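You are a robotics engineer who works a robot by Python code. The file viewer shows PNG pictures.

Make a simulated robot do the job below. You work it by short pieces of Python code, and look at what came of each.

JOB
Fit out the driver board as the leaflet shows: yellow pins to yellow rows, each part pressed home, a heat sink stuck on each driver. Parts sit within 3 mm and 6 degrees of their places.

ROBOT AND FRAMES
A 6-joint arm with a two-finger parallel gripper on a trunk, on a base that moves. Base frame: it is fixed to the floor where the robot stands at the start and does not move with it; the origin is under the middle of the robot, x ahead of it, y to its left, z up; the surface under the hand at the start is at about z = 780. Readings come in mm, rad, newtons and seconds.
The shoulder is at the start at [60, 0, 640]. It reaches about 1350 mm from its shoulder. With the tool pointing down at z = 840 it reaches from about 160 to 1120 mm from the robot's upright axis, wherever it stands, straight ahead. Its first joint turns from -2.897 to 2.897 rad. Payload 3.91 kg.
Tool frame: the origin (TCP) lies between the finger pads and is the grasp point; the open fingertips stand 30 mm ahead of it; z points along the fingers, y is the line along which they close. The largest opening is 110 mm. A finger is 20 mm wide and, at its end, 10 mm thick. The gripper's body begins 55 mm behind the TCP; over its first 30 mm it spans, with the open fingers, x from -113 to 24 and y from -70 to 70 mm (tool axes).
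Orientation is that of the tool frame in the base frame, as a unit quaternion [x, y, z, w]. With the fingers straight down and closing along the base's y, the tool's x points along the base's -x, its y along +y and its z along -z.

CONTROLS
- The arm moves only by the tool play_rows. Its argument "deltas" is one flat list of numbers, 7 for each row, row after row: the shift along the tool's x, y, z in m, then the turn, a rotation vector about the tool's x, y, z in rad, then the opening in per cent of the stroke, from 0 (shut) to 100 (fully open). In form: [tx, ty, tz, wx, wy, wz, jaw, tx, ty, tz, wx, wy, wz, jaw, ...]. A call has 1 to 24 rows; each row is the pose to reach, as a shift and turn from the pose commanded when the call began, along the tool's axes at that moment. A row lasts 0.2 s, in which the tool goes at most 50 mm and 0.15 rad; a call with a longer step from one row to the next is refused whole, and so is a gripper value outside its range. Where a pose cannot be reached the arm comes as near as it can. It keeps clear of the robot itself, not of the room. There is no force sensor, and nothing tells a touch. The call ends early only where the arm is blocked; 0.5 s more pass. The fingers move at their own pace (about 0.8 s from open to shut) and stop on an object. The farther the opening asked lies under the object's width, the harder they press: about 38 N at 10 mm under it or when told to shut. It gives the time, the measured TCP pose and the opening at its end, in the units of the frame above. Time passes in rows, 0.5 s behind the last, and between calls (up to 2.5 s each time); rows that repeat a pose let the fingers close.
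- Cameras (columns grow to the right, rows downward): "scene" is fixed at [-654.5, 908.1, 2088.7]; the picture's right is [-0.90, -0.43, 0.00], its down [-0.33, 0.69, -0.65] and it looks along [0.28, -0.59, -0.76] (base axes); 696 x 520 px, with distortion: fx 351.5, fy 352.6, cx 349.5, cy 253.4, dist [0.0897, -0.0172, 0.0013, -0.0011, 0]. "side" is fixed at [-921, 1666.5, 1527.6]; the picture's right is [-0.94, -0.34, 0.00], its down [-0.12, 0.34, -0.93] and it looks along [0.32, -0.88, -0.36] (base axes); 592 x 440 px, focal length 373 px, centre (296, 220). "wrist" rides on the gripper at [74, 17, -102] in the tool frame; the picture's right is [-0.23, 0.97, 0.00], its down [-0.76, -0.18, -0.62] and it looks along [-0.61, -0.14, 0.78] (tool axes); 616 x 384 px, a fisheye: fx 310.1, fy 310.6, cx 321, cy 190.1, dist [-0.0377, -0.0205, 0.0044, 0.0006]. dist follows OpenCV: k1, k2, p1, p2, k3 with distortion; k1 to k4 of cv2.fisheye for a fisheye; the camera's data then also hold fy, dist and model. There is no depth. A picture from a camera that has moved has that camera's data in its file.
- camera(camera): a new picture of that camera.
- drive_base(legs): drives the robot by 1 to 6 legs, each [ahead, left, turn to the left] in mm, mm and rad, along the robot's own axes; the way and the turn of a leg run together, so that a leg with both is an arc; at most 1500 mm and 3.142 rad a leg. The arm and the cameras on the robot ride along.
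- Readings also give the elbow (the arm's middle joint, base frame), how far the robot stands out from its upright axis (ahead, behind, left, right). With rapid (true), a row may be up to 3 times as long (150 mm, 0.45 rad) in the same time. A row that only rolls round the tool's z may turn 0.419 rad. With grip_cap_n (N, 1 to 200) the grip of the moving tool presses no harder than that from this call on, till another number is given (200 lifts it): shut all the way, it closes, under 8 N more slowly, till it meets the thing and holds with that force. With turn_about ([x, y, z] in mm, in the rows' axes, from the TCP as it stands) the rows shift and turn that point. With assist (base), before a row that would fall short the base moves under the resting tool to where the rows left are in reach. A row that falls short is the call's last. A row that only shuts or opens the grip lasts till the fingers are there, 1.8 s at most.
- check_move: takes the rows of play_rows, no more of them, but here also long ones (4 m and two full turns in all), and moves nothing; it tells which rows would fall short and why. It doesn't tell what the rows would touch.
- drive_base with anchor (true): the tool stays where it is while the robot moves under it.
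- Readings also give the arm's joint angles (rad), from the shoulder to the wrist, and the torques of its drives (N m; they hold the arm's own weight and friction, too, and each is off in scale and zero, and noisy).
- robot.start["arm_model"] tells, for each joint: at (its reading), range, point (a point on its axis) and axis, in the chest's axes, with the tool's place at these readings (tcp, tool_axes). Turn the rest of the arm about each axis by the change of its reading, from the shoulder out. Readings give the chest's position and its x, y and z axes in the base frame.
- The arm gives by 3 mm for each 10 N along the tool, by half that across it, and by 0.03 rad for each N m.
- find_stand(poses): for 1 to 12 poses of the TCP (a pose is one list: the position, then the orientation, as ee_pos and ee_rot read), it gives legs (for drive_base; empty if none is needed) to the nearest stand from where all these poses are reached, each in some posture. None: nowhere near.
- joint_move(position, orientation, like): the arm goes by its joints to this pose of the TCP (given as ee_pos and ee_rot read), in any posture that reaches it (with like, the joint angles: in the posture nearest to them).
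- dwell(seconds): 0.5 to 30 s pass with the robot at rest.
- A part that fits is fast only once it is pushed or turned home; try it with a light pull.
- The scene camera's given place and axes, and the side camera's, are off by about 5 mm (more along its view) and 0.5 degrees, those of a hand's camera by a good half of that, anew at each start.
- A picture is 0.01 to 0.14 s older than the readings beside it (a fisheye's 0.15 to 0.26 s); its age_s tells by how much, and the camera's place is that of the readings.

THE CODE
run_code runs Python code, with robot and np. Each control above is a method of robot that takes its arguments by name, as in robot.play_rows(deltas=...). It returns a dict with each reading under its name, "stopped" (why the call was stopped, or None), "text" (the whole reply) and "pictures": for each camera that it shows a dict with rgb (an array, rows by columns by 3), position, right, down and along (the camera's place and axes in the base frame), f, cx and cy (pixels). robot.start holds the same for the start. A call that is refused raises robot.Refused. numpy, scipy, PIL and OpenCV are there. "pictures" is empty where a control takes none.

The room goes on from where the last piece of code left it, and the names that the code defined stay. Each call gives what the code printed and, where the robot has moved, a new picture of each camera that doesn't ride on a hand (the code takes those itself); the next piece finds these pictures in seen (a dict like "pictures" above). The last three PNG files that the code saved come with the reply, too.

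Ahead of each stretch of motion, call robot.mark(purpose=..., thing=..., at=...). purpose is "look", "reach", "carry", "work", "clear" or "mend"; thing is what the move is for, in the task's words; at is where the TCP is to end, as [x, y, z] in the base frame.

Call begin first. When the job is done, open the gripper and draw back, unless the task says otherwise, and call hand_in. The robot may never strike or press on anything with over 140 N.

Request:
begin()

```text
The code runs in /workdir/runs/start0.
t: 0.0
ee_pos: [668.4, 7.3, 1055.6]
ee_rot: [-0.001, 1.0, 0.0, 0.0]
finger_gap: 110.0
joint angles: [-0.012, 0.017, 0.0, 1.581, 0.0, 1.539, 0.01]
joint torques: [-1.63, -29.3, 0.53, -21.12, 0.3, -0.26, -0.14]
elbow: [117.9, 0.7, 1234.1]
robot x, y, heading: [-0.1, -0.4, 0.001]
stands out: [785.0, 305.0, 305.0, 305.0]
chest position: [62.1, -0.6, 639.8]
chest axes: [[1.0, 0.0, -0.0031], [0.0, 1.0, 0.0], [0.0031, 0.0, 1.0]]
at 0 s; pictures: scene, side
```

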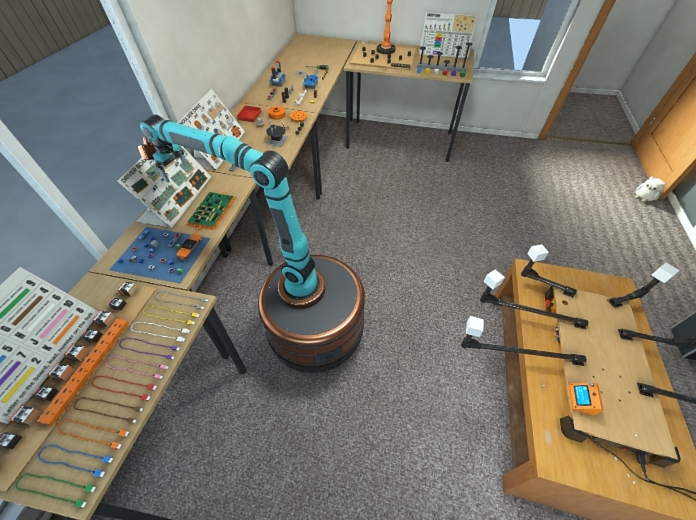

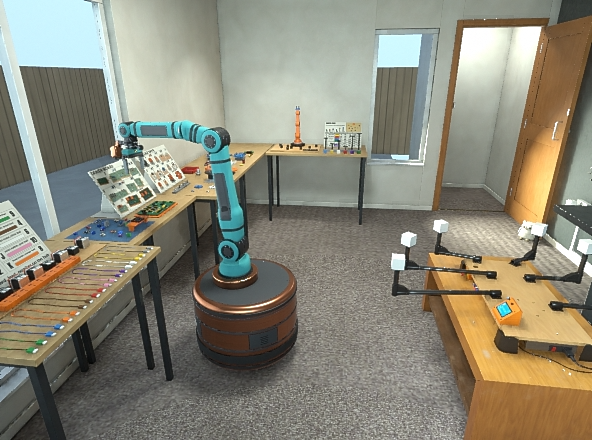

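```python
from PIL import Image
import cv2, json
print(robot.start.keys())
print(robot.start['arm_model'])
r=robot.camera(camera='wrist')
print(r['text'])
p=r['pictures']['wrist']
print({k:v for k,v in p.items() if k!='rgb'})
Image.fromarray(p['rgb']).resize((1232*1,768),Image.LANCZOS).save('w0.png')
s=robot.start['pictures']['scene']
print({k:v for k,v in s.items() if k!='rgb'})
Image.fromarray(s['rgb']).crop((90,80,290,300)).resize((1000,1100),Image.LANCZOS).save('s0.png')
s=robot.start['pictures']['side']
Image.fromarray(s['rgb']).crop((50,120,210,260)).resize((1120,980),Image.LANCZOS).save('s1.png')
```

```text
dict_keys(['stopped', 'text', 't', 'ee_pos', 'ee_rot', 'finger_gap', 'joint angles', 'joint torques', 'elbow', 'robot x, y, heading', 'stands out', 'chest position', 'chest axes', 'pictures', 'arm_model'])
{'at': [-0.01204, 0.01833, 0.0, 1.58057, 0.00017, 1.5399, 0.011], 'range': [[-2.86234, 2.86234], [-1.46608, 2.05949], [0.0, 0.0], [0.03491, 2.56563], [-2.86234, 2.86234], [-2.00713, 2.00713], [-3.00197, 3.00197]], 'point': [[-1.5, 0.0, -149.3], [-2.0, 0.0, 0.7], [0.7, 0.0, 178.5], [53.2, 0.7, 592.7], [229.4, 2.8, 634.6], [601.4, 7.3, 625.3], [601.8, 7.3, 555.3]], 'axis': [[0.0031, 0.0, -1.0], [-0.0121, 0.9999, 0.0], [0.0, 0.0, 0.0], [-0.0121, 0.9999, 0.0], [0.9996, 0.0121, -0.0249], [-0.0121, 0.9999, 0.0001], [0.0059, 0.0002, -1.0]], 'slides': [False, False, False, False, False, False, False], 'tcp': [602.6, 7.3, 420.3], 'tool_axes': [[-1.0, -0.001, -0.0059], [-0.001, 1.0, 0.0002], [0.0059, 0.0002, -1.0]]}
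taken
{'position': array([ 595.5,   25. , 1157.6]), 'right': array([2.258e-01, 9.742e-01, 3.000e-04]), 'down': array([ 0.7622, -0.177 ,  0.6226]), 'along': array([ 0.6067, -0.1403, -0.7825]), 'f': 310.1, 'cx': 321.0, 'cy': 190.1, 'fy': 310.6, 'dist': array([-0.0377, -0.0205,  0.0044,  0.0006]), 'model': 'fisheye', 'age_s': 0.261}
{'position': array([-654.5,  908.1, 2088.7]), 'right': array([-0.9042, -0.4272,  0.    ]), 'down': array([-0.3252,  0.6884, -0.6483]), 'along': array([ 0.2769, -0.5862, -0.7614]), 'f': 351.5, 'cx': 349.5, 'cy': 253.4, 'fy': 352.6, 'dist': array([ 0.0897, -0.0172,  0.0013, -0.0011,  0.    ]), 'model': 'radial', 'age_s': 0.094}
at 0 s; pictures: w0.png, s0.png, s1.png
```

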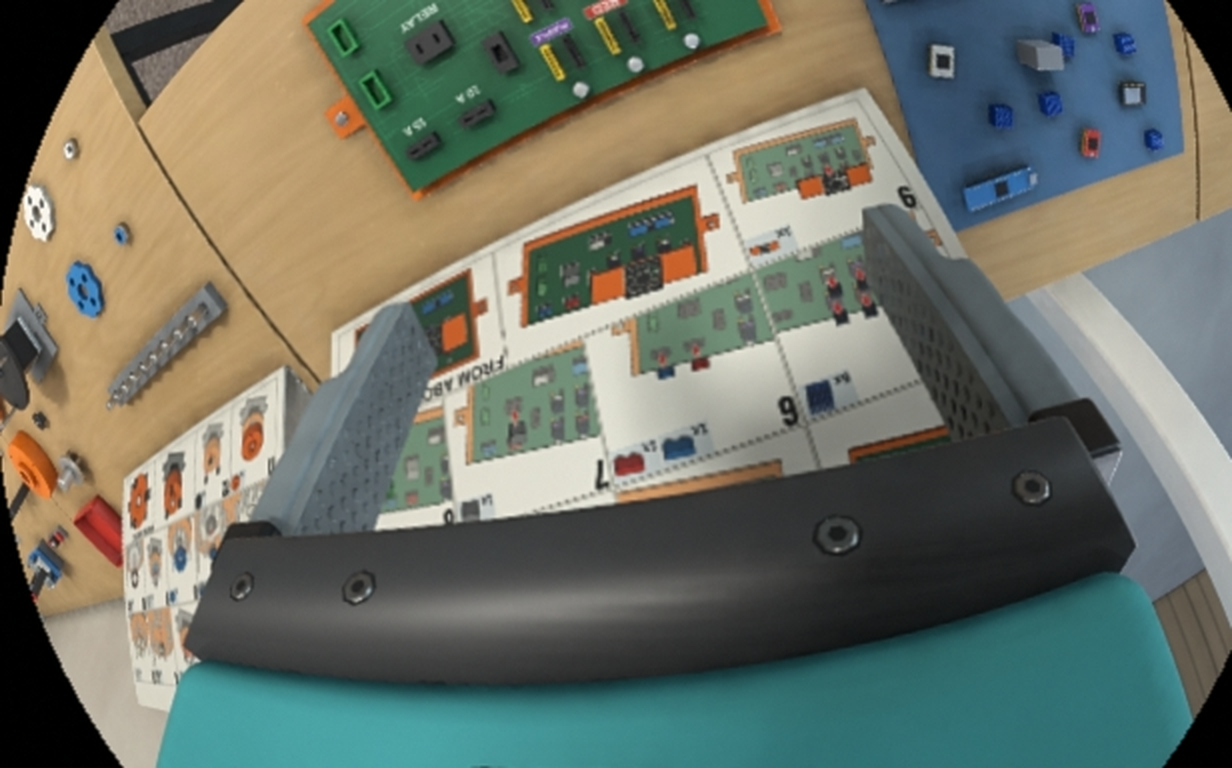

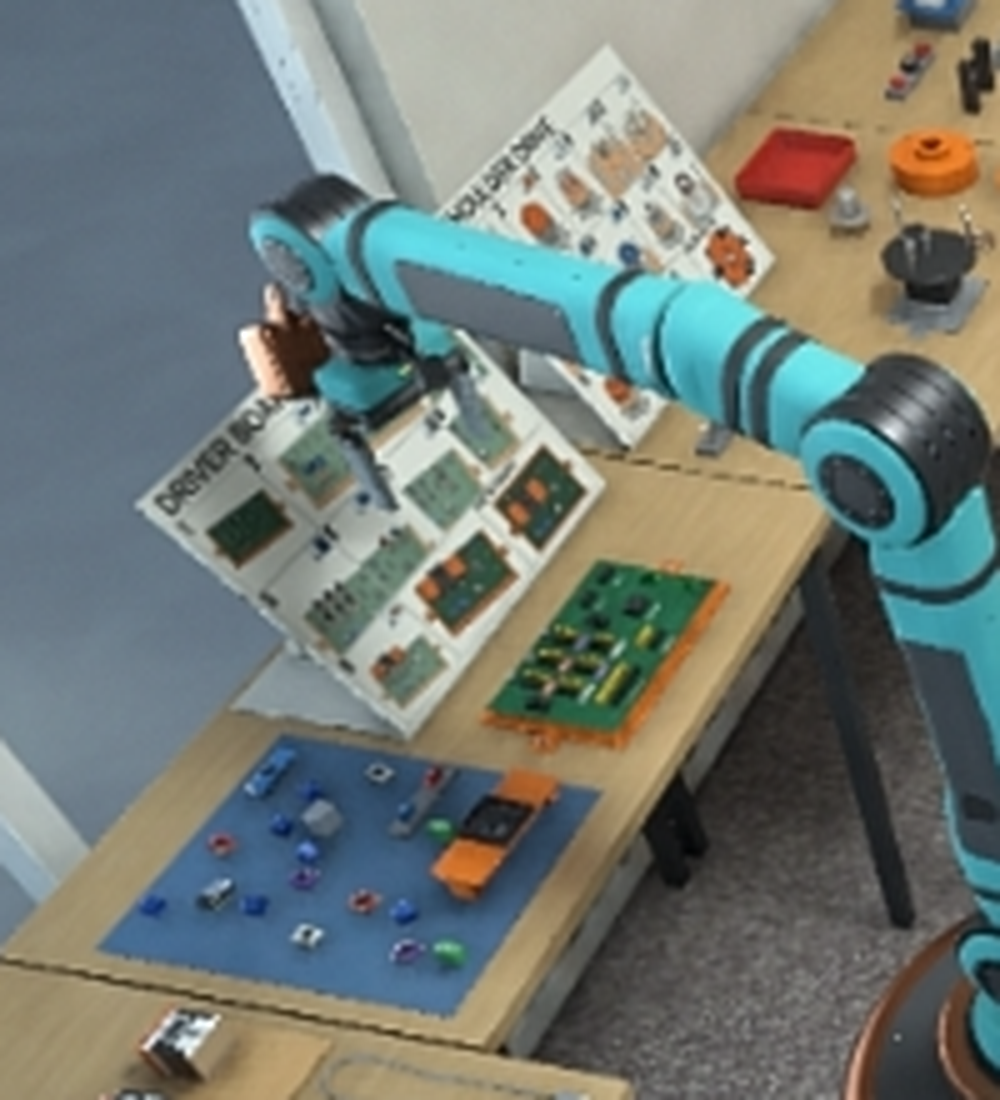

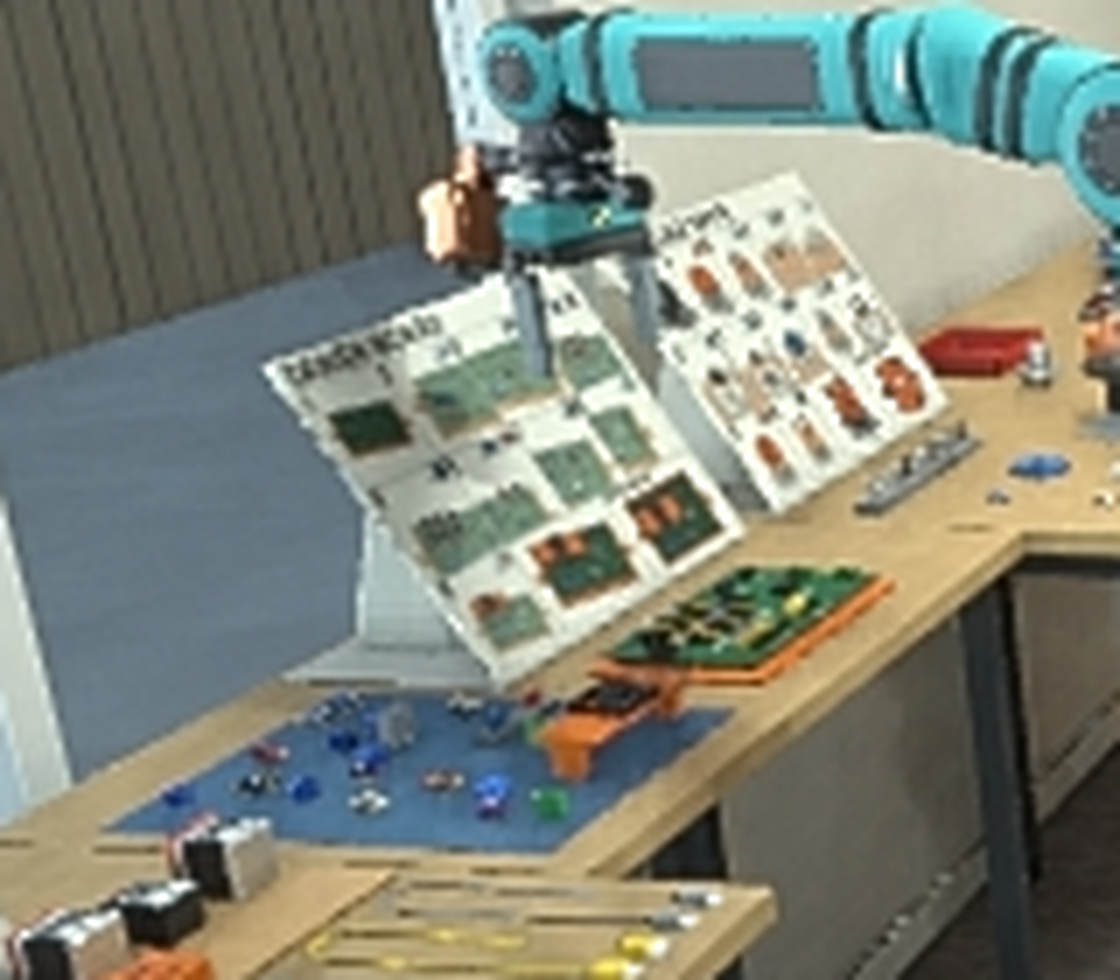

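```python
from scipy.spatial.transform import Rotation as Rot
import pickle
def camR(p):
    M=np.stack([p['right'],p['down'],p['along']],1).astype(float)
    u,_,vt=np.linalg.svd(M); return u@vt
def Kof(p): return np.array([[p['f'],0,p['cx']],[0,p.get('fy',p['f']),p['cy']],[0,0,1.]])
def rays(p,uv):
    uv=np.asarray(uv,float).reshape(-1,1,2)
    if p.get('model')=='fisheye':
        x=(uv[:,0,0]-p['cx'])/p['f']; y=(uv[:,0,1]-p['cy'])/p['fy']
        td=np.hypot(x,y); k=p['dist']; th=td.copy()
        for _ in range(20):
            f=th*(1+k[0]*th**2+k[1]*th**4+k[2]*th**6+k[3]*th**8)-td
            df=1+3*k[0]*th**2+5*k[1]*th**4+7*k[2]*th**6+9*k[3]*th**8
            th-=f/df
        s=np.sin(th)/np.maximum(td,1e-9)
        d=np.stack([x*s,y*s,np.cos(th)],1)
    else:
        n=cv2.undistortPoints(uv,Kof(p),np.asarray(p.get('dist',np.zeros(5)),float)).reshape(-1,2)
        d=np.c_[n,np.ones(len(n))]; d/=np.linalg.norm(d,axis=1)[:,None]
    return d@camR(p).T
def proj(p,P):
    P=np.asarray(P,float).reshape(-1,3)
    c=(P-p['position'])@camR(p)
    if p.get('model')=='fisheye':
        r=np.hypot(c[:,0],c[:,1]); th=np.arctan2(r,c[:,2]); k=p['dist']
        td=th*(1+k[0]*th**2+k[1]*th**4+k[2]*th**6+k[3]*th**8)
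        td=np.where(th>1.45,10,td)
        s=td/np.maximum(r,1e-9)
        return np.stack([p['f']*c[:,0]*s+p['cx'],p['fy']*c[:,1]*s+p['cy']],1)
    return cv2.projectPoints(c,np.zeros(3),np.zeros(3),Kof(p),np.asarray(p.get('dist',np.zeros(5)),float))[0].reshape(-1,2)
def onz(p,uv,z):
    d=rays(p,uv); t=(z-p['position'][2])/d[:,2]
    return p['position']+d*t[:,None]
def tri(obs):
    A=np.zeros((3,3));b=np.zeros(3)
    for p,uv in obs:
        d=rays(p,[uv])[0]; M=np.eye(3)-np.outer(d,d); A+=M; b+=M@p['position']
    X=np.linalg.solve(A,b)
    return X,[np.round(proj(p,X)[0]-uv,1) for p,uv in obs]
def plane_view(p,O,U,V,w,h,s,interp=cv2.INTER_CUBIC):
    # image pixel (i,j) -> O+U*i/s+V*j/s
    ii,jj=np.meshgrid(np.arange(int(w*s)),np.arange(int(h*s)))
    P=np.asarray(O,float)+ii[...,None]/s*np.asarray(U,float)+jj[...,None]/s*np.asarray(V,float)
    uv=proj(p,P.reshape(-1,3)).reshape(ii.shape+(2,)).astype(np.float32)
    return cv2.remap(p['rgb'],uv[...,0],uv[...,1],interp)
def topview(p,x0,x1,y0,y1,z,s,grid=None):
    # up = +x, left = +y
    im=plane_view(p,[x1,y1,z],[0,-1,0],[-1,0,0],y1-y0,x1-x0,s).copy()
    if grid:
        for x in np.arange(np.ceil(x0/grid)*grid,x1,grid):
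            j=int(round((x1-x)*s)); cv2.line(im,(0,j),(12,j),(255,255,0),1); cv2.putText(im,'%d'%x,(14,j+4),0,0.4,(255,255,0),1)
        for y in np.arange(np.ceil(y0/grid)*grid,y1,grid):
            i=int(round((y1-y)*s)); cv2.line(im,(i,0),(i,12),(255,255,0),1); cv2.putText(im,'%d'%y,(i-12,24),0,0.4,(255,255,0),1)
    return im
def save(im,n): Image.fromarray(np.ascontiguousarray(im)).save(n)
np.set_printoptions(precision=2,suppress=True,linewidth=160)
W0=p; SC=robot.start['pictures']['scene']; SD=robot.start['pictures']['side']
sc=lambda u,v:(90+(u+.5)/5-.5,80+(v+.5)/5-.5)
sd=lambda u,v:(50+(u+.5)/7-.5,120+(v+.5)/7-.5)
w0=lambda u,v:((u+.5)/2-.5,(v+.5)/2-.5)
print('leaf BL',tri([(SC,sc(410,738)),(SD,sd(497,688)),(W0,w0(864,89))]))
print('leaf BR',tri([(SC,sc(606,482)),(SD,sd(747,530)),(W0,w0(333,331))]))
print('leaf TL',tri([(SC,sc(137,506)),(SD,sd(262,365))]))
print('board FL',tri([(SC,sc(484,720)),(W0,w0(779,30))]))
print('board FR',tri([(SC,sc(600,562)),(W0,w0(416,195))]))
print('mat',onz(SC,[sc(280,735),sc(603,790),sc(452,1015),sc(100,948)],780))
print('board',onz(SC,[sc(484,720),sc(600,562),sc(728,582),sc(622,742)],790))
save(topview(SC,300,950,-300,650,785,1.4,50),'a.png')
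save(topview(W0,400,900,-300,650,785,1.4,50),'b.png')
```

```text
leaf BL (array([696.3 , 142.28, 779.92]), [array([1.3, 2.9]), array([-0.5, -2.2]), array([-2.2,  3.6])])
leaf BR (array([ 794.82, -281.63,  774.99]), [array([2. , 2.6]), array([-0.3, -1.4]), array([1.2, 5.4])])
leaf TL (array([ 882.39,  146.91, 1023.56]), [array([1.8, 0.4]), array([-1.2, -0.5])])
board FL (array([643.67,  92.61, 804.54]), [array([ 0.1, -0. ]), array([0.4, 0.3])])
board FR (array([ 686.71, -138.81,  818.95]), [array([-0.3,  0.2]), array([-1.5,  0. ])])
mat [[833.43 180.48 780.  ]
 [496.84 104.42 780.  ]
 [435.02 379.18 780.  ]
 [767.87 450.4  780.  ]]
board [[ 658.84   83.68  790.  ]
 [ 717.18 -164.8   790.  ]
 [ 570.85 -198.63  790.  ]
 [ 514.57   49.42  790.  ]]
at 0 s; pictures: a.png, b.png
```

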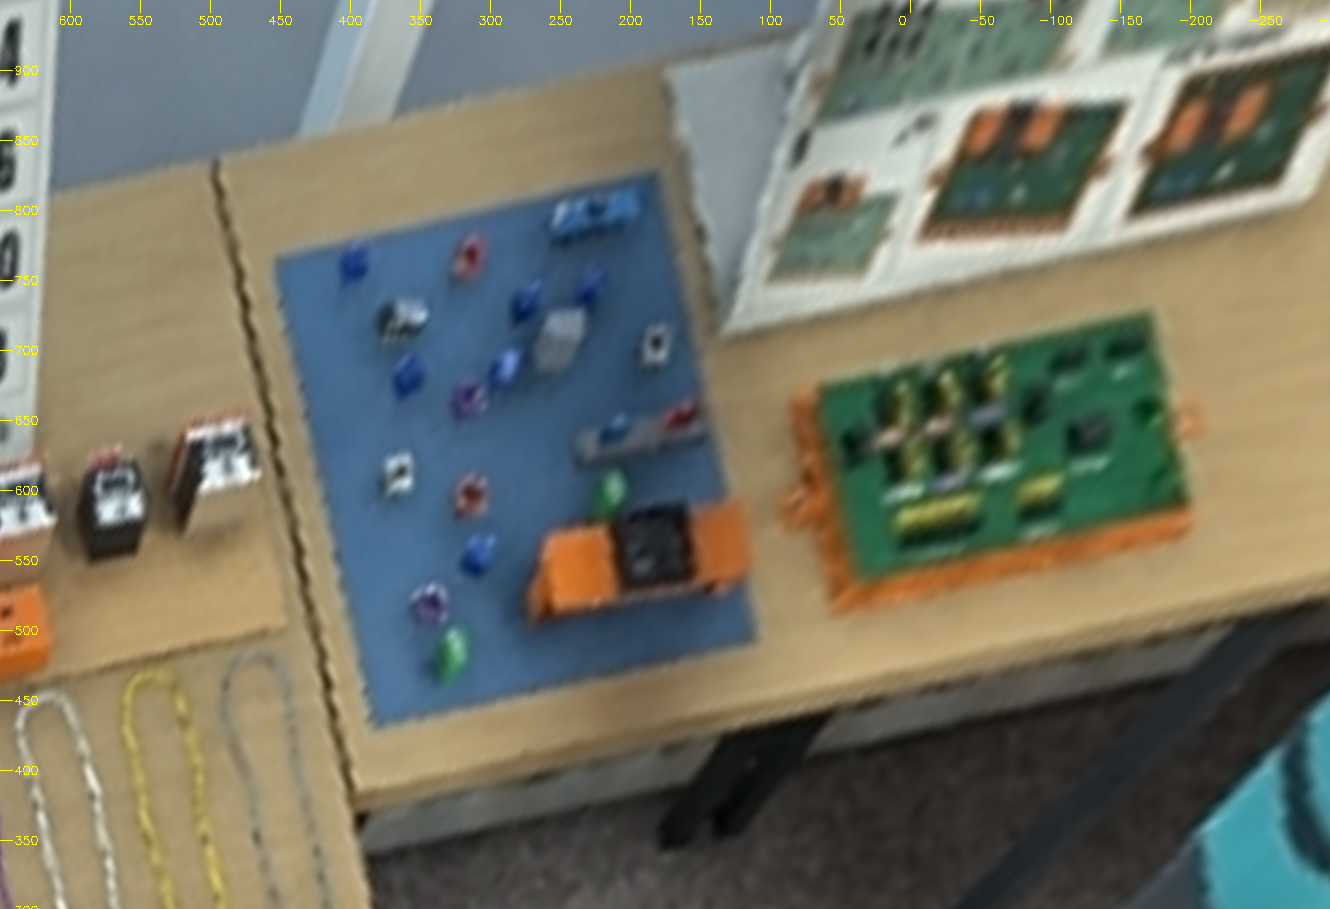

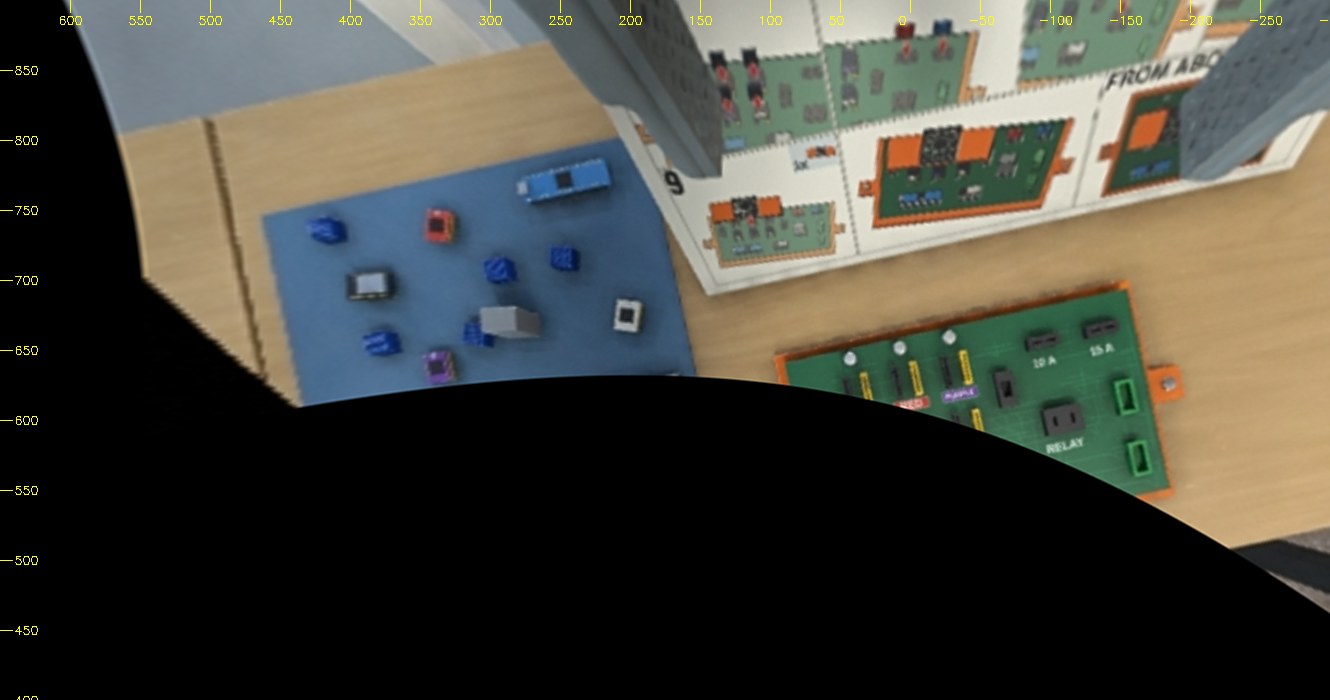

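```python
BL=onz(W0,[w0(864,89)],780)[0]; BR=onz(W0,[w0(333,331)],780)[0]
print(BL,BR,np.linalg.norm(BR-BL))
U=(BR-BL)/np.linalg.norm(BR-BL); back=np.array([-U[1],U[0],0]); print(U,back)
# slope from left edge in wrist picture
def edge_tilt(pt,corner):
    d=rays(W0,[pt])[0]; t=((corner-W0['position'])@U)/(d@U); X=W0['position']+t*d-corner
    return np.degrees(np.arctan2(X[2],X@back)),X
print(edge_tilt(w0(962,255),BL))
tl=np.radians(52); Vup=back*np.cos(tl)+np.array([0,0,np.sin(tl)])
O=BL+Vup*330-U*10
save(plane_view(W0,O,U,-Vup,450,340,3),'a.png')
save(plane_view(SC,O+np.array([15,-15,0]),U,-Vup,450,340,2.5),'b.png')
```

```text
[691.64 145.91 780.  ] [ 782.02 -274.23  780.  ] 429.7572829202831
[ 0.21 -0.98  0.  ] [0.98 0.21 0.  ]
(np.float64(59.01443763521798), array([ 65.69,  14.13, 111.89]))
at 0 s; pictures: a.png, b.png
```

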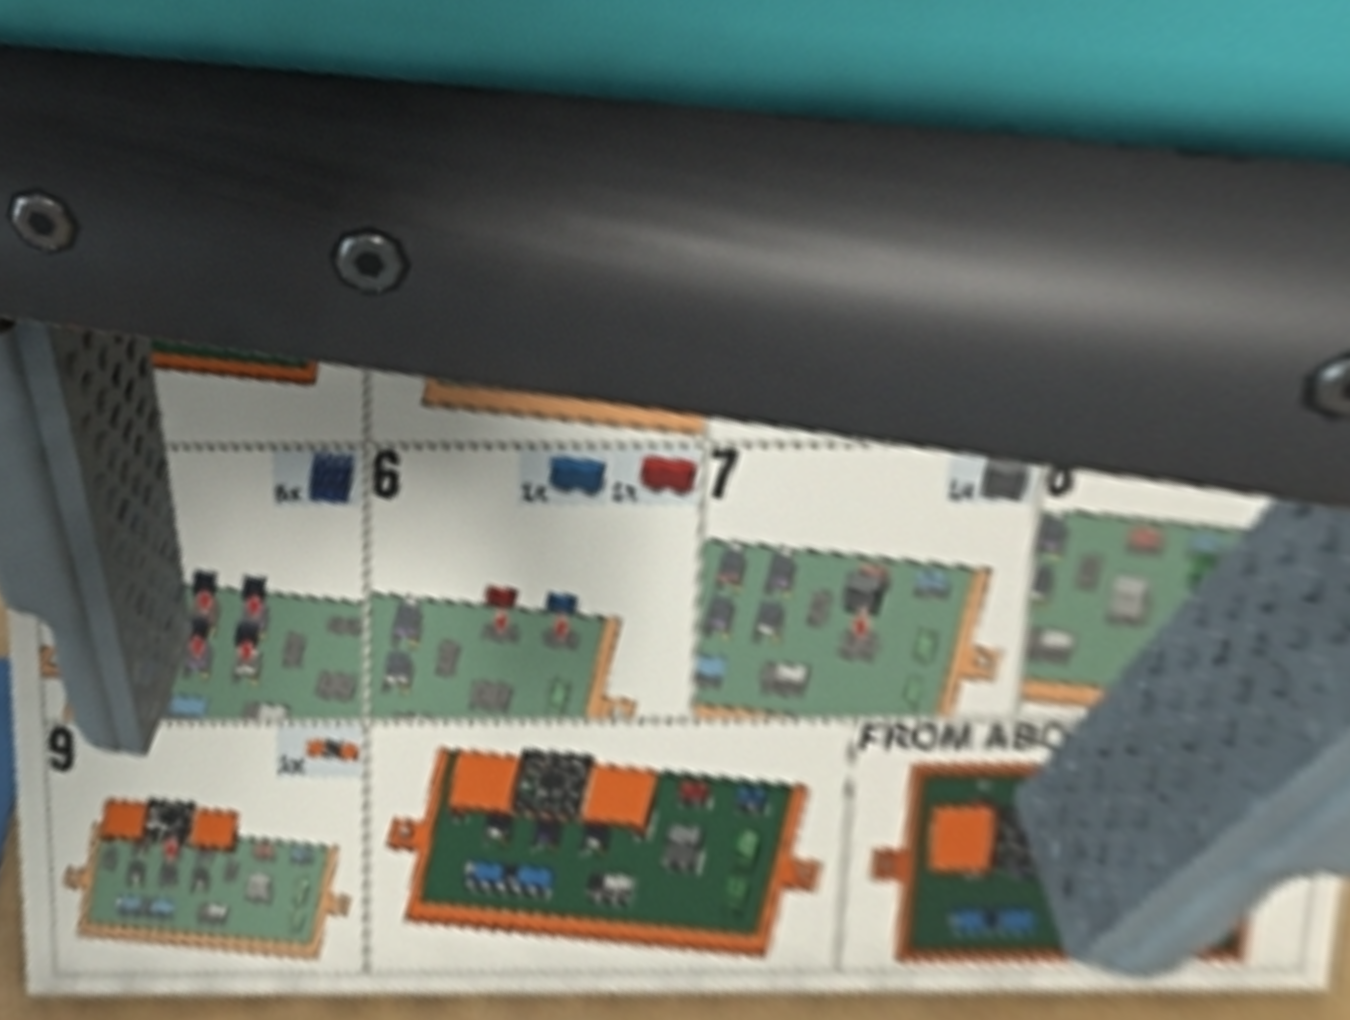

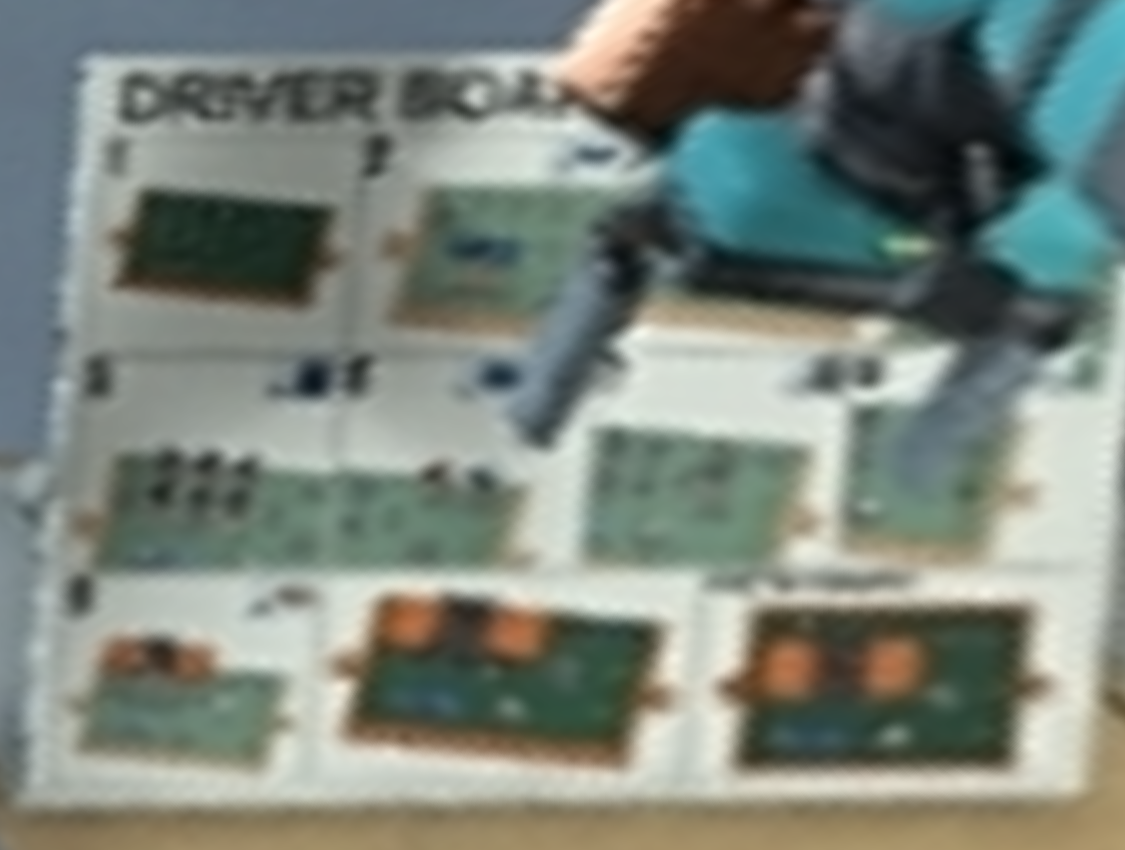

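```python
from scipy.spatial.transform import Slerp
CAM_T=np.array([74.,17,-102])
R0=Rot.from_quat(robot.start['ee_rot']).as_matrix()
print(robot.start['ee_pos'],robot.start['ee_rot'], r['ee_pos'], r['ee_rot'])
CAM_R=R0.T@camR(W0); CAM_T=R0.T@(W0['position']-np.array(robot.start['ee_pos'])); print(CAM_R,CAM_T)
def down(yaw_deg,tilt=0):
    return (Rot.from_euler('z',yaw_deg,degrees=True)*Rot.from_euler('y',-tilt,degrees=True)).as_matrix()@np.diag([-1.,1,-1])
class S: pass
S.p=np.array(robot.start['ee_pos'],float); S.R=R0.copy(); S.jaw=100.; S.last=robot.start
def rows_from(poses):
    out=[]
    for P,R,j in poses:
        out+=list(S.R.T@(np.asarray(P)-S.p)/1000)+list(Rot.from_matrix(S.R.T@R).as_rotvec())+[float(j)]
    return [float(v) for v in out]
def play(poses,**kw):
    res=None
    for k in range(0,len(poses),24):
        ch=poses[k:k+24]
        res=robot.play_rows(deltas=rows_from(ch),**kw)
        S.p=np.array(ch[-1][0],float); S.R=ch[-1][1].copy(); S.jaw=ch[-1][2]; S.last=res
        if res['stopped']:
            print('STOPPED',res['text']); break
    return res
def status(res=None):
    res=res or S.last
    Rm=Rot.from_quat(res['ee_rot']).as_matrix()
    print('t',res['t'],'pos',res['ee_pos'],'err',np.array(res['ee_pos'])-S.p,'roterr(deg)',np.degrees(Rot.from_matrix(Rm@S.R.T).as_rotvec()),'gap',res['finger_gap'],'q',res['joint angles'],'tq',res['joint torques'])
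def path(wps,v=45.,w=0.14,blend=25.,start=None,ease=True):
    """wps: list of (P,R,jaw); rounded polyline, eased at both ends"""
    st=start or (S.p,S.R,S.jaw)
    pts=[st]+list(wps)
    # dense samples
    Ps=[];Rs=[];Js=[];L=[]
    for a,b in zip(pts[:-1],pts[1:]):
        d=np.linalg.norm(np.asarray(b[0],float)-a[0]); rv=Rot.from_matrix(a[1].T@b[1]).as_rotvec()
        n=max(1,int(np.ceil(max(d/v,np.linalg.norm(rv)/w)*50)))
        for i in range(n):
            t=i/n; Ps.append(np.asarray(a[0],float)*(1-t)+np.asarray(b[0],float)*t); Rs.append(Rot.from_matrix(st[1].T@a[1]@Rot.from_rotvec(rv*t).as_matrix()).as_quat()); Js.append(a[2]*(1-t)+b[2]*t)
    Ps.append(np.asarray(pts[-1][0],float)); Rs.append(Rot.from_matrix(st[1].T@pts[-1][1]).as_quat()); Js.append(pts[-1][2])
    Ps=np.array(Ps);Rs=np.array(Rs);Js=np.array(Js)
    for i in range(1,len(Rs)):
        if Rs[i]@Rs[i-1]<0: Rs[i]*=-1
    k=int(50*(1.2 if ease else 0.5))|1
    def sm(A):
        A=A.reshape(len(A),-1); B=np.r_[np.repeat(A[:1],k-1,0),A,np.repeat(A[-1:],k-1,0)]
        return np.stack([np.convolve(B[:,c],np.ones(k)/k,'valid') for c in range(B.shape[1])],1)
    Ps=sm(Ps);Rs=sm(Rs);Js=sm(Js)[:,0]
    n=int(np.ceil((len(Ps)-1)/50)); idx=np.round(np.linspace(0,len(Ps)-1,n+1)[1:]).astype(int)
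    return [(Ps[i],st[1]@Rot.from_quat(Rs[i]).as_matrix(),float(np.clip(Js[i],0,100))) for i in idx]
def jw(mm): return float(np.clip(mm/110*100,0,100))
PICS=[]
def snap(name=None):
    r=robot.camera(camera='wrist'); p=dict(r['pictures']['wrist']); p['ee_pos']=np.array(r.get('ee_pos',S.last['ee_pos']),float); p['ee_rot']=np.array(r.get('ee_rot',S.last['ee_rot']),float); p['gap']=r.get('finger_gap',S.last['finger_gap']); p['cmd']=(S.p.copy(),S.R.copy()); p['name']=name
    PICS.append(p); return p
def big(p,n,s=2): Image.fromarray(p['rgb']).resize((616*s,384*s),Image.LANCZOS).save(n)
W0=dict(W0); W0['ee_pos']=np.array(robot.start['ee_pos']); W0['ee_rot']=np.array(robot.start['ee_rot']); PICS.append(W0)
nrm=np.cross(U,Vup); print(nrm)
LC=BL+U*215+Vup*175
def lookpose(target,dist,dirn,rightv,px=(321,125)):
    fake=dict(W0); d_c=camR(W0).T@rays(W0,[px])[0]
    a1=d_c; a2=np.array([1.,0,0])-d_c*d_c[0]; a2/=np.linalg.norm(a2); A=np.stack([a1,a2,np.cross(a1,a2)],1)
    b1=dirn/np.linalg.norm(dirn); b2=rightv-b1*(b1@rightv); b2/=np.linalg.norm(b2); B=np.stack([b1,b2,np.cross(b1,b2)],1)
    Rc=B@A.T; Rt=Rc@CAM_R.T; C=target-b1*dist
    return C-Rt@CAM_T,Rt
def simcam(P,Rt):
    q=dict(W0); Rc=Rt@CAM_R; q['position']=P+Rt@CAM_T; q['right'],q['down'],q['along']=Rc.T; return q
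P1,R1=lookpose(LC,265,-nrm,-U)
print(P1,R1,np.degrees(Rot.from_matrix(R1@R0.T).as_rotvec()))
q=simcam(P1,R1); print(proj(q,[BL,BR,BL+Vup*305,BR+Vup*305,BL+Vup*280+U*215,BL+U*215]))
pp=path([(P1,R1,100)]); print(len(pp))
print(robot.check_move(deltas=rows_from(pp))['text'])
```

```text
Traceback (most recent call last):
  File "code4", line 5, in <module>
    print(robot.start['ee_pos'],robot.start['ee_rot'], r['ee_pos'], r['ee_rot'])
                                                       ~^^^^^^^^^^
KeyError: 'ee_pos'
at 0 s; pictures: none, as the robot has not moved
```

```python
print(r.keys())
R0=Rot.from_quat(robot.start['ee_rot']).as_matrix()
CAM_R=R0.T@camR(W0); CAM_T=R0.T@(W0['position']-np.array(robot.start['ee_pos'])); print(CAM_R,CAM_T)
def down(yaw_deg,tilt=0):
    return (Rot.from_euler('z',yaw_deg,degrees=True)*Rot.from_euler('y',-tilt,degrees=True)).as_matrix()@np.diag([-1.,1,-1])
class S: pass
S.p=np.array(robot.start['ee_pos'],float); S.R=R0.copy(); S.jaw=100.; S.last=robot.start
def rows_from(poses):
    out=[]
    for P,R,j in poses:
        out+=list(S.R.T@(np.asarray(P)-S.p)/1000)+list(Rot.from_matrix(S.R.T@R).as_rotvec())+[float(j)]
    return [float(v) for v in out]
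def play(poses,**kw):
    res=None
    for k in range(0,len(poses),24):
        ch=poses[k:k+24]
        res=robot.play_rows(deltas=rows_from(ch),**kw)
        S.p=np.array(ch[-1][0],float); S.R=ch[-1][1].copy(); S.jaw=ch[-1][2]; S.last=res
        if res['stopped']:
            print('STOPPED',res['text']); break
    return res
def status(res=None):
    res=res or S.last
    Rm=Rot.from_quat(res['ee_rot']).as_matrix()
    print('t',res['t'],'pos',res['ee_pos'],'err',np.array(res['ee_pos'])-S.p,'roterr(deg)',np.degrees(Rot.from_matrix(Rm@S.R.T).as_rotvec()),'gap',res['finger_gap'],'q',res['joint angles'],'tq',res['joint torques'])
def path(wps,v=45.,w=0.14,start=None,ease=True):
    st=start or (S.p,S.R,S.jaw)
    pts=[st]+list(wps)
    Ps=[];Rs=[];Js=[]
    for a,b in zip(pts[:-1],pts[1:]):
        vv=b[3] if len(b)>3 else v
        d=np.linalg.norm(np.asarray(b[0],float)-a[0]); rv=Rot.from_matrix(a[1].T@b[1]).as_rotvec()
        n=max(1,int(np.ceil(max(d/vv,np.linalg.norm(rv)/w)*50)))
        for i in range(n):
            t=i/n; Ps.append(np.asarray(a[0],float)*(1-t)+np.asarray(b[0],float)*t); Rs.append(Rot.from_matrix(st[1].T@a[1]@Rot.from_rotvec(rv*t).as_matrix()).as_quat()); Js.append(a[2]*(1-t)+b[2]*t)
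    Ps.append(np.asarray(pts[-1][0],float)); Rs.append(Rot.from_matrix(st[1].T@pts[-1][1]).as_quat()); Js.append(pts[-1][2])
    Ps=np.array(Ps);Rs=np.array(Rs);Js=np.array(Js,float)
    for i in range(1,len(Rs)):
        if Rs[i]@Rs[i-1]<0: Rs[i]*=-1
    k=int(50*(1.2 if ease else 0.5))|1
    def sm(A):
        A=A.reshape(len(A),-1); B=np.r_[np.repeat(A[:1],k-1,0),A,np.repeat(A[-1:],k-1,0)]
        return np.stack([np.convolve(B[:,c],np.ones(k)/k,'valid') for c in range(B.shape[1])],1)
    Ps=sm(Ps);Rs=sm(Rs);Js=sm(Js)[:,0]
    n=int(np.ceil((len(Ps)-1)/50)); idx=np.round(np.linspace(0,len(Ps)-1,n+1)[1:]).astype(int)
    return [(Ps[i],st[1]@Rot.from_quat(Rs[i]).as_matrix(),float(np.clip(Js[i],0,100))) for i in idx]
def jw(mm): return float(np.clip(mm/110*100,0,100))
PICS=[]
def snap(name=None):
    r=robot.camera(camera='wrist'); p=dict(r['pictures']['wrist']); p['ee_pos']=np.array(S.last['ee_pos'],float); p['ee_rot']=np.array(S.last['ee_rot'],float); p['gap']=S.last['finger_gap']; p['cmd']=(S.p.copy(),S.R.copy()); p['name']=name; p['q']=np.array(S.last['joint angles'])
    PICS.append(p); return p
def big(p,n,s=2): Image.fromarray(p['rgb']).resize((616*s,384*s),Image.LANCZOS).save(n)
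W0=dict(W0); W0['ee_pos']=np.array(robot.start['ee_pos']); W0['ee_rot']=np.array(robot.start['ee_rot']); PICS.append(W0)
nrm=np.cross(U,Vup); print(nrm)
LC=BL+U*215+Vup*175
def lookpose(target,dist,dirn,rightv,px=(321,125)):
    d_c=camR(W0).T@rays(W0,[px])[0]
    a1=d_c; a2=np.array([1.,0,0])-d_c*d_c[0]; a2/=np.linalg.norm(a2); A=np.stack([a1,a2,np.cross(a1,a2)],1)
    b1=dirn/np.linalg.norm(dirn); b2=rightv-b1*(b1@rightv); b2/=np.linalg.norm(b2); B=np.stack([b1,b2,np.cross(b1,b2)],1)
    Rc=B@A.T; Rt=Rc@CAM_R.T; C=target-b1*dist
    return C-Rt@CAM_T,Rt
def simcam(P,Rt):
    q=dict(W0); Rc=Rt@CAM_R; q['position']=P+Rt@CAM_T; q['right'],q['down'],q['along']=Rc.T; return q
P1,R1=lookpose(LC,265,-nrm,-U)
print(P1,R1,np.degrees(Rot.from_matrix(R1@R0.T).as_rotvec()))
q=simcam(P1,R1); print(proj(q,[BL,BR,BL+Vup*305,BR+Vup*305,BL+Vup*280+U*215,BL+U*215]))
pp=path([(P1,R1,100)]); print(len(pp))
print(robot.check_move(deltas=rows_from(pp))['text'])
```

```text
dict_keys(['stopped', 'text', 'taken', 'pictures'])
[[-0.23 -0.76 -0.61]
 [ 0.97 -0.18 -0.14]
 [-0.   -0.62  0.78]] [  72.86   17.85 -102.  ]
[-0.77 -0.17  0.62]
[ 747.34  -62.86 1021.32] [[-0.81 -0.41  0.42]
 [-0.41  0.91  0.09]
 [-0.42 -0.1  -0.9 ]] [ -0.23 -25.72  24.77]
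[[514.53 -14.01]
 [127.63 -14.07]
 [513.92 254.73]
 [128.24 254.75]
 [321.   242.01]
 [321.   -48.83]]
6
every row is in reach
at 0 s; pictures: scene, side
```

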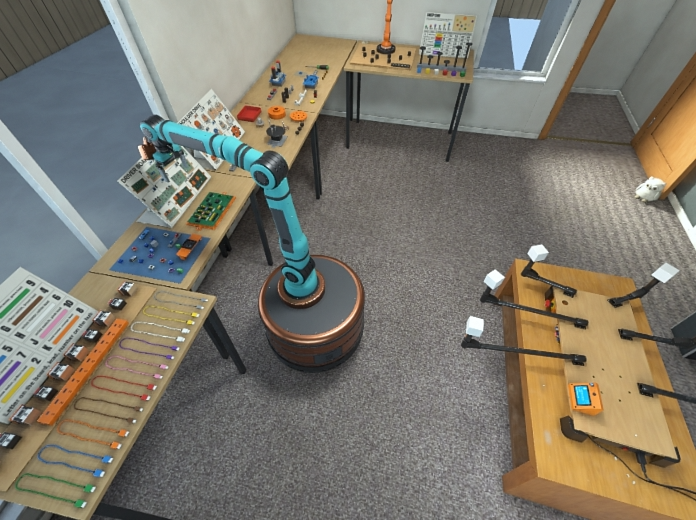

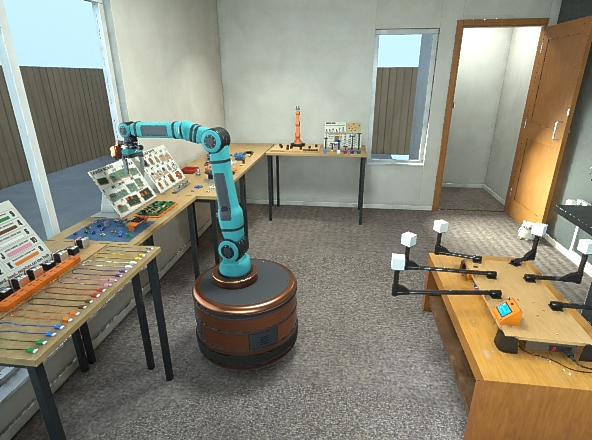

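```python
HAND=np.array([[x,y,z] for x in(-113,24) for y in(-70,70) for z in(-55,-85)]+[[x,y,30] for x in(-10,10) for y in(-65,65)]+[[-130,0,-100],[-130,0,-160]],float)
def leaf_clear(P,R):
    X=P+HAND@R.T; return ((X-BL)@nrm).min()
P1,R1=lookpose(BL+U*235+Vup*215,225,-nrm,-U,px=(321,85))
print(P1,np.degrees(Rot.from_matrix(R1@R0.T).as_rotvec()),leaf_clear(P1,R1))
q=simcam(P1,R1); print(proj(q,[BL+Vup*v+U*u for v in (273,182,90) for u in (10,120,215,330,420)]))
pp=path([(P1,R1,100)]); print(len(pp),[round(leaf_clear(a,b)) for a,b,c in pp])
print(robot.check_move(deltas=rows_from(pp))['text'])
```

```text
[ 813.09  -69.17 1043.19] [ -0.29 -33.23  24.48] 67.77177884613913
[[552.93 169.1 ]
 [462.38 165.05]
 [347.65 162.95]
 [201.27 164.42]
 [116.67 167.59]
 [560.78  76.81]
 [468.67  53.59]
 [349.01  41.23]
 [195.72  49.91]
 [109.01  68.28]
 [553.24  -9.29]
 [460.94 -44.98]
 [347.2  -62.94]
 [202.73 -50.41]
 [117.22 -22.69]]
7 [144, 140, 134, 117, 96, 75, 68]
every row is in reach
at 0 s; pictures: scene, side
```

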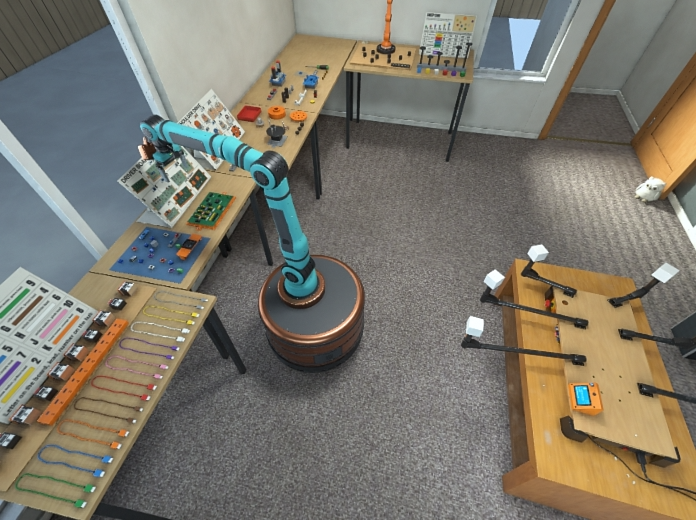

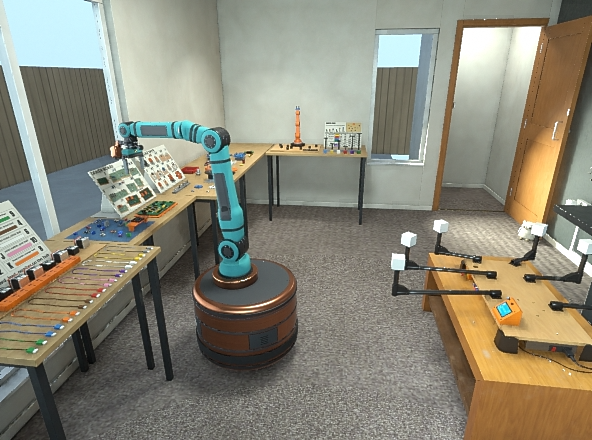

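```python
P1,R1=lookpose(BL+U*255+Vup*225,225,-nrm,-U,px=(321,68))
print(P1,leaf_clear(P1,R1))
robot.mark(purpose='look',thing='leaflet',at=[float(v) for v in P1])
play(path([(P1,R1,100)])); status()
p1=snap('leaf1'); big(p1,'a.png')
def leafview(p,u0,u1,v0,v1,s): return plane_view(p,BL+U*u0+Vup*v1,U,-Vup,u1-u0,v1-v0,s)
save(leafview(p1,0,435,150,315,3.6),'b.png')
```

```text
[ 825.57  -86.94 1057.73] 70.85826429822816
t 2.5 pos [824.8, -86.4, 1058.6] err [-0.77  0.54  0.87] roterr(deg) [-0.23  0.25 -0.23] gap 110.0 q [0.169, 0.096, 0.0, 1.555, 0.276, 0.913, -0.714] tq [-1.99, -34.2, 0.48, -21.61, 0.62, -0.92, -0.09]
at 3 s; pictures: scene, side, a.png, b.png
```

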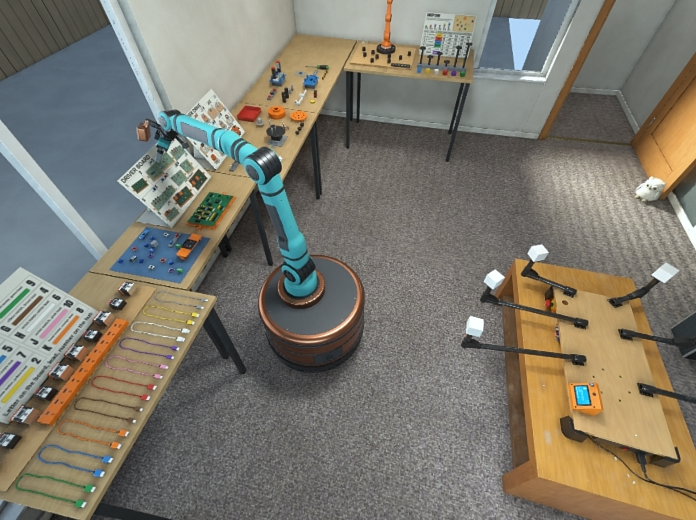

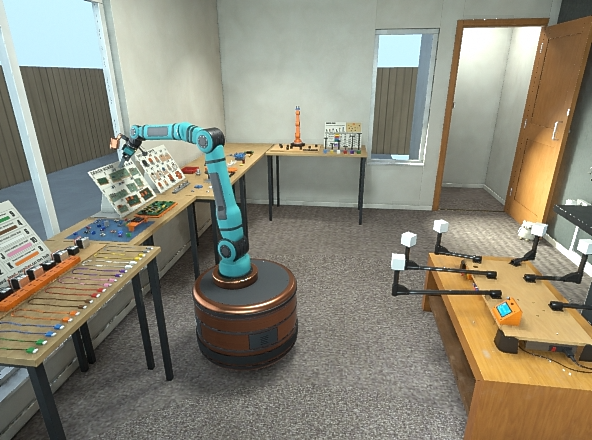

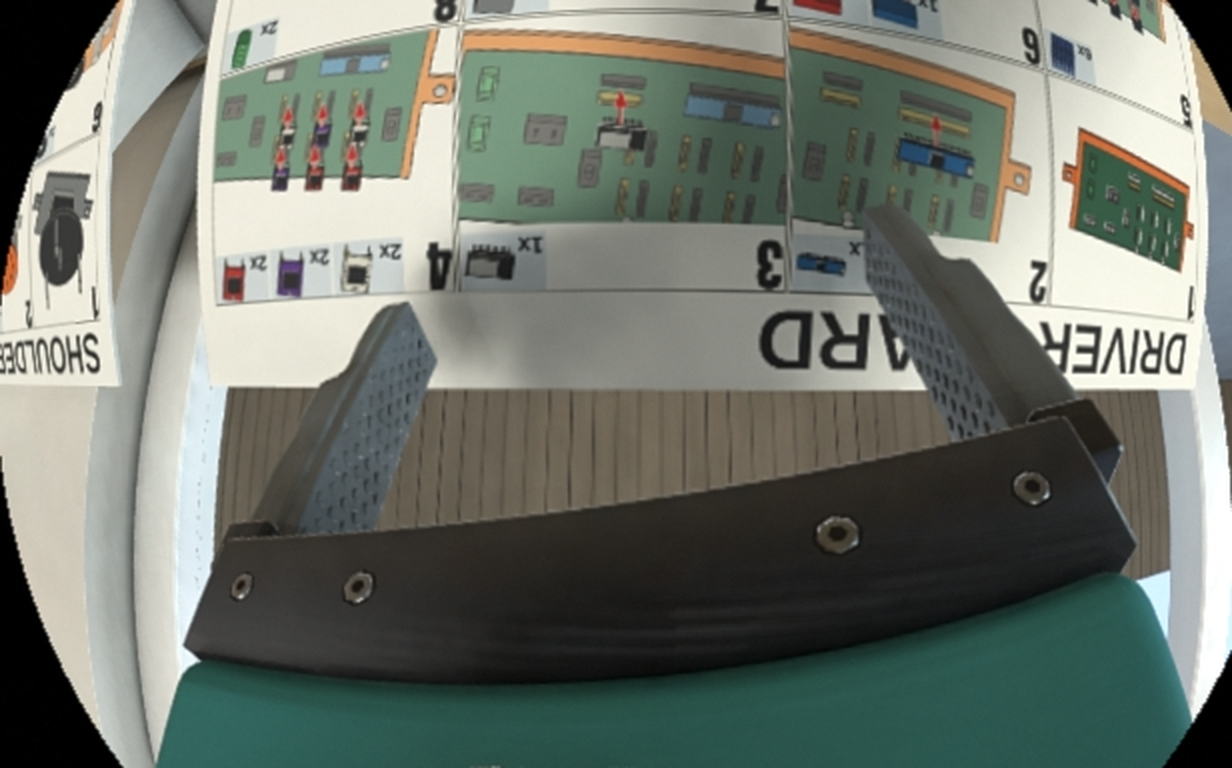

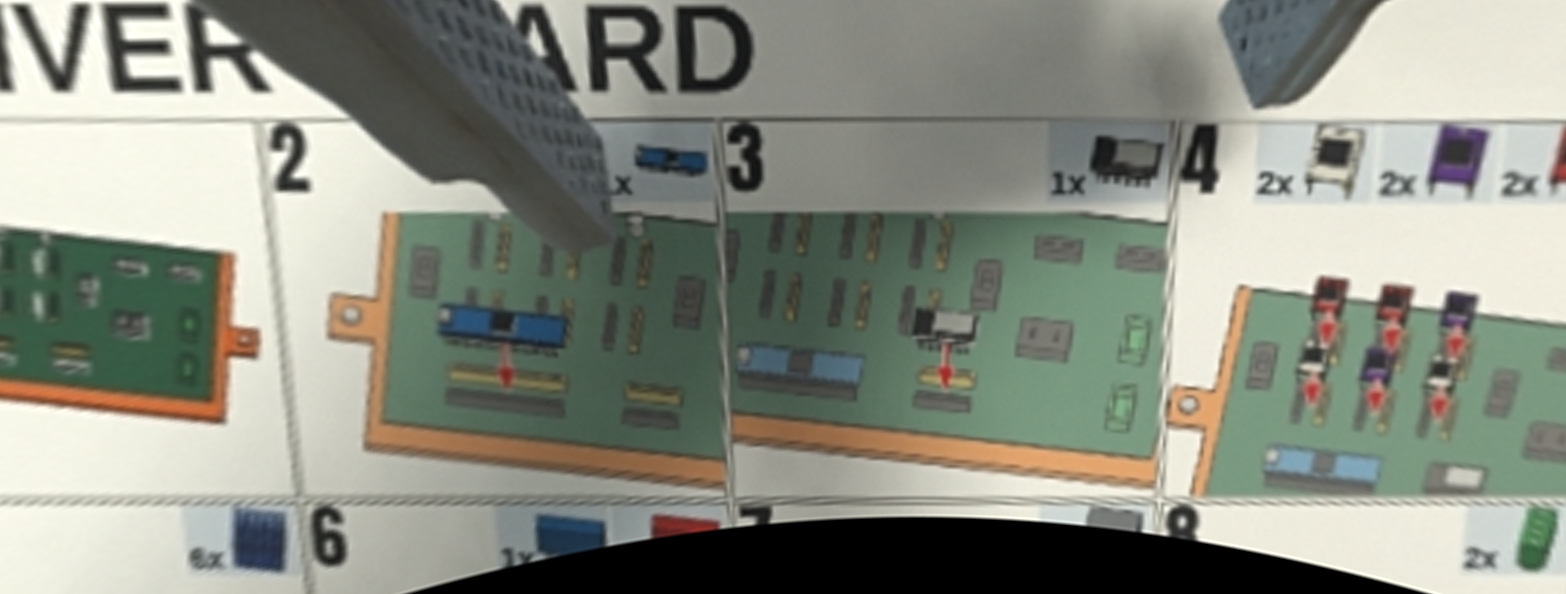

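```python
save(leafview(p1,320,445,170,290,10),'c.png')
P2,R2=lookpose(BL+U*215+Vup*128,215,-nrm,-U,px=(321,68))
print(P2,leaf_clear(P2,R2))
robot.mark(purpose='look',thing='leaflet',at=[float(v) for v in P2])
play(path([(P2,R2,100)])); status()
p2=snap('leaf2'); 
save(leafview(p2,0,225,80,200,7),'a.png');save(leafview(p2,215,440,80,200,7),'b.png')
```

```text
[766.48 -58.74 975.14] 60.858264298228136
t 4.5 pos [767.2, -60.0, 976.9] err [ 0.72 -1.26  1.76] roterr(deg) [-0.23  0.25 -0.23] gap 110.0 q [0.143, 0.005, 0.0, 1.81, 0.3, 0.749, -0.744] tq [-1.33, -28.82, 1.08, -22.07, 0.7, -0.94, -0.18]
at 4 s; pictures: scene, side, c.png, a.png, b.png
```

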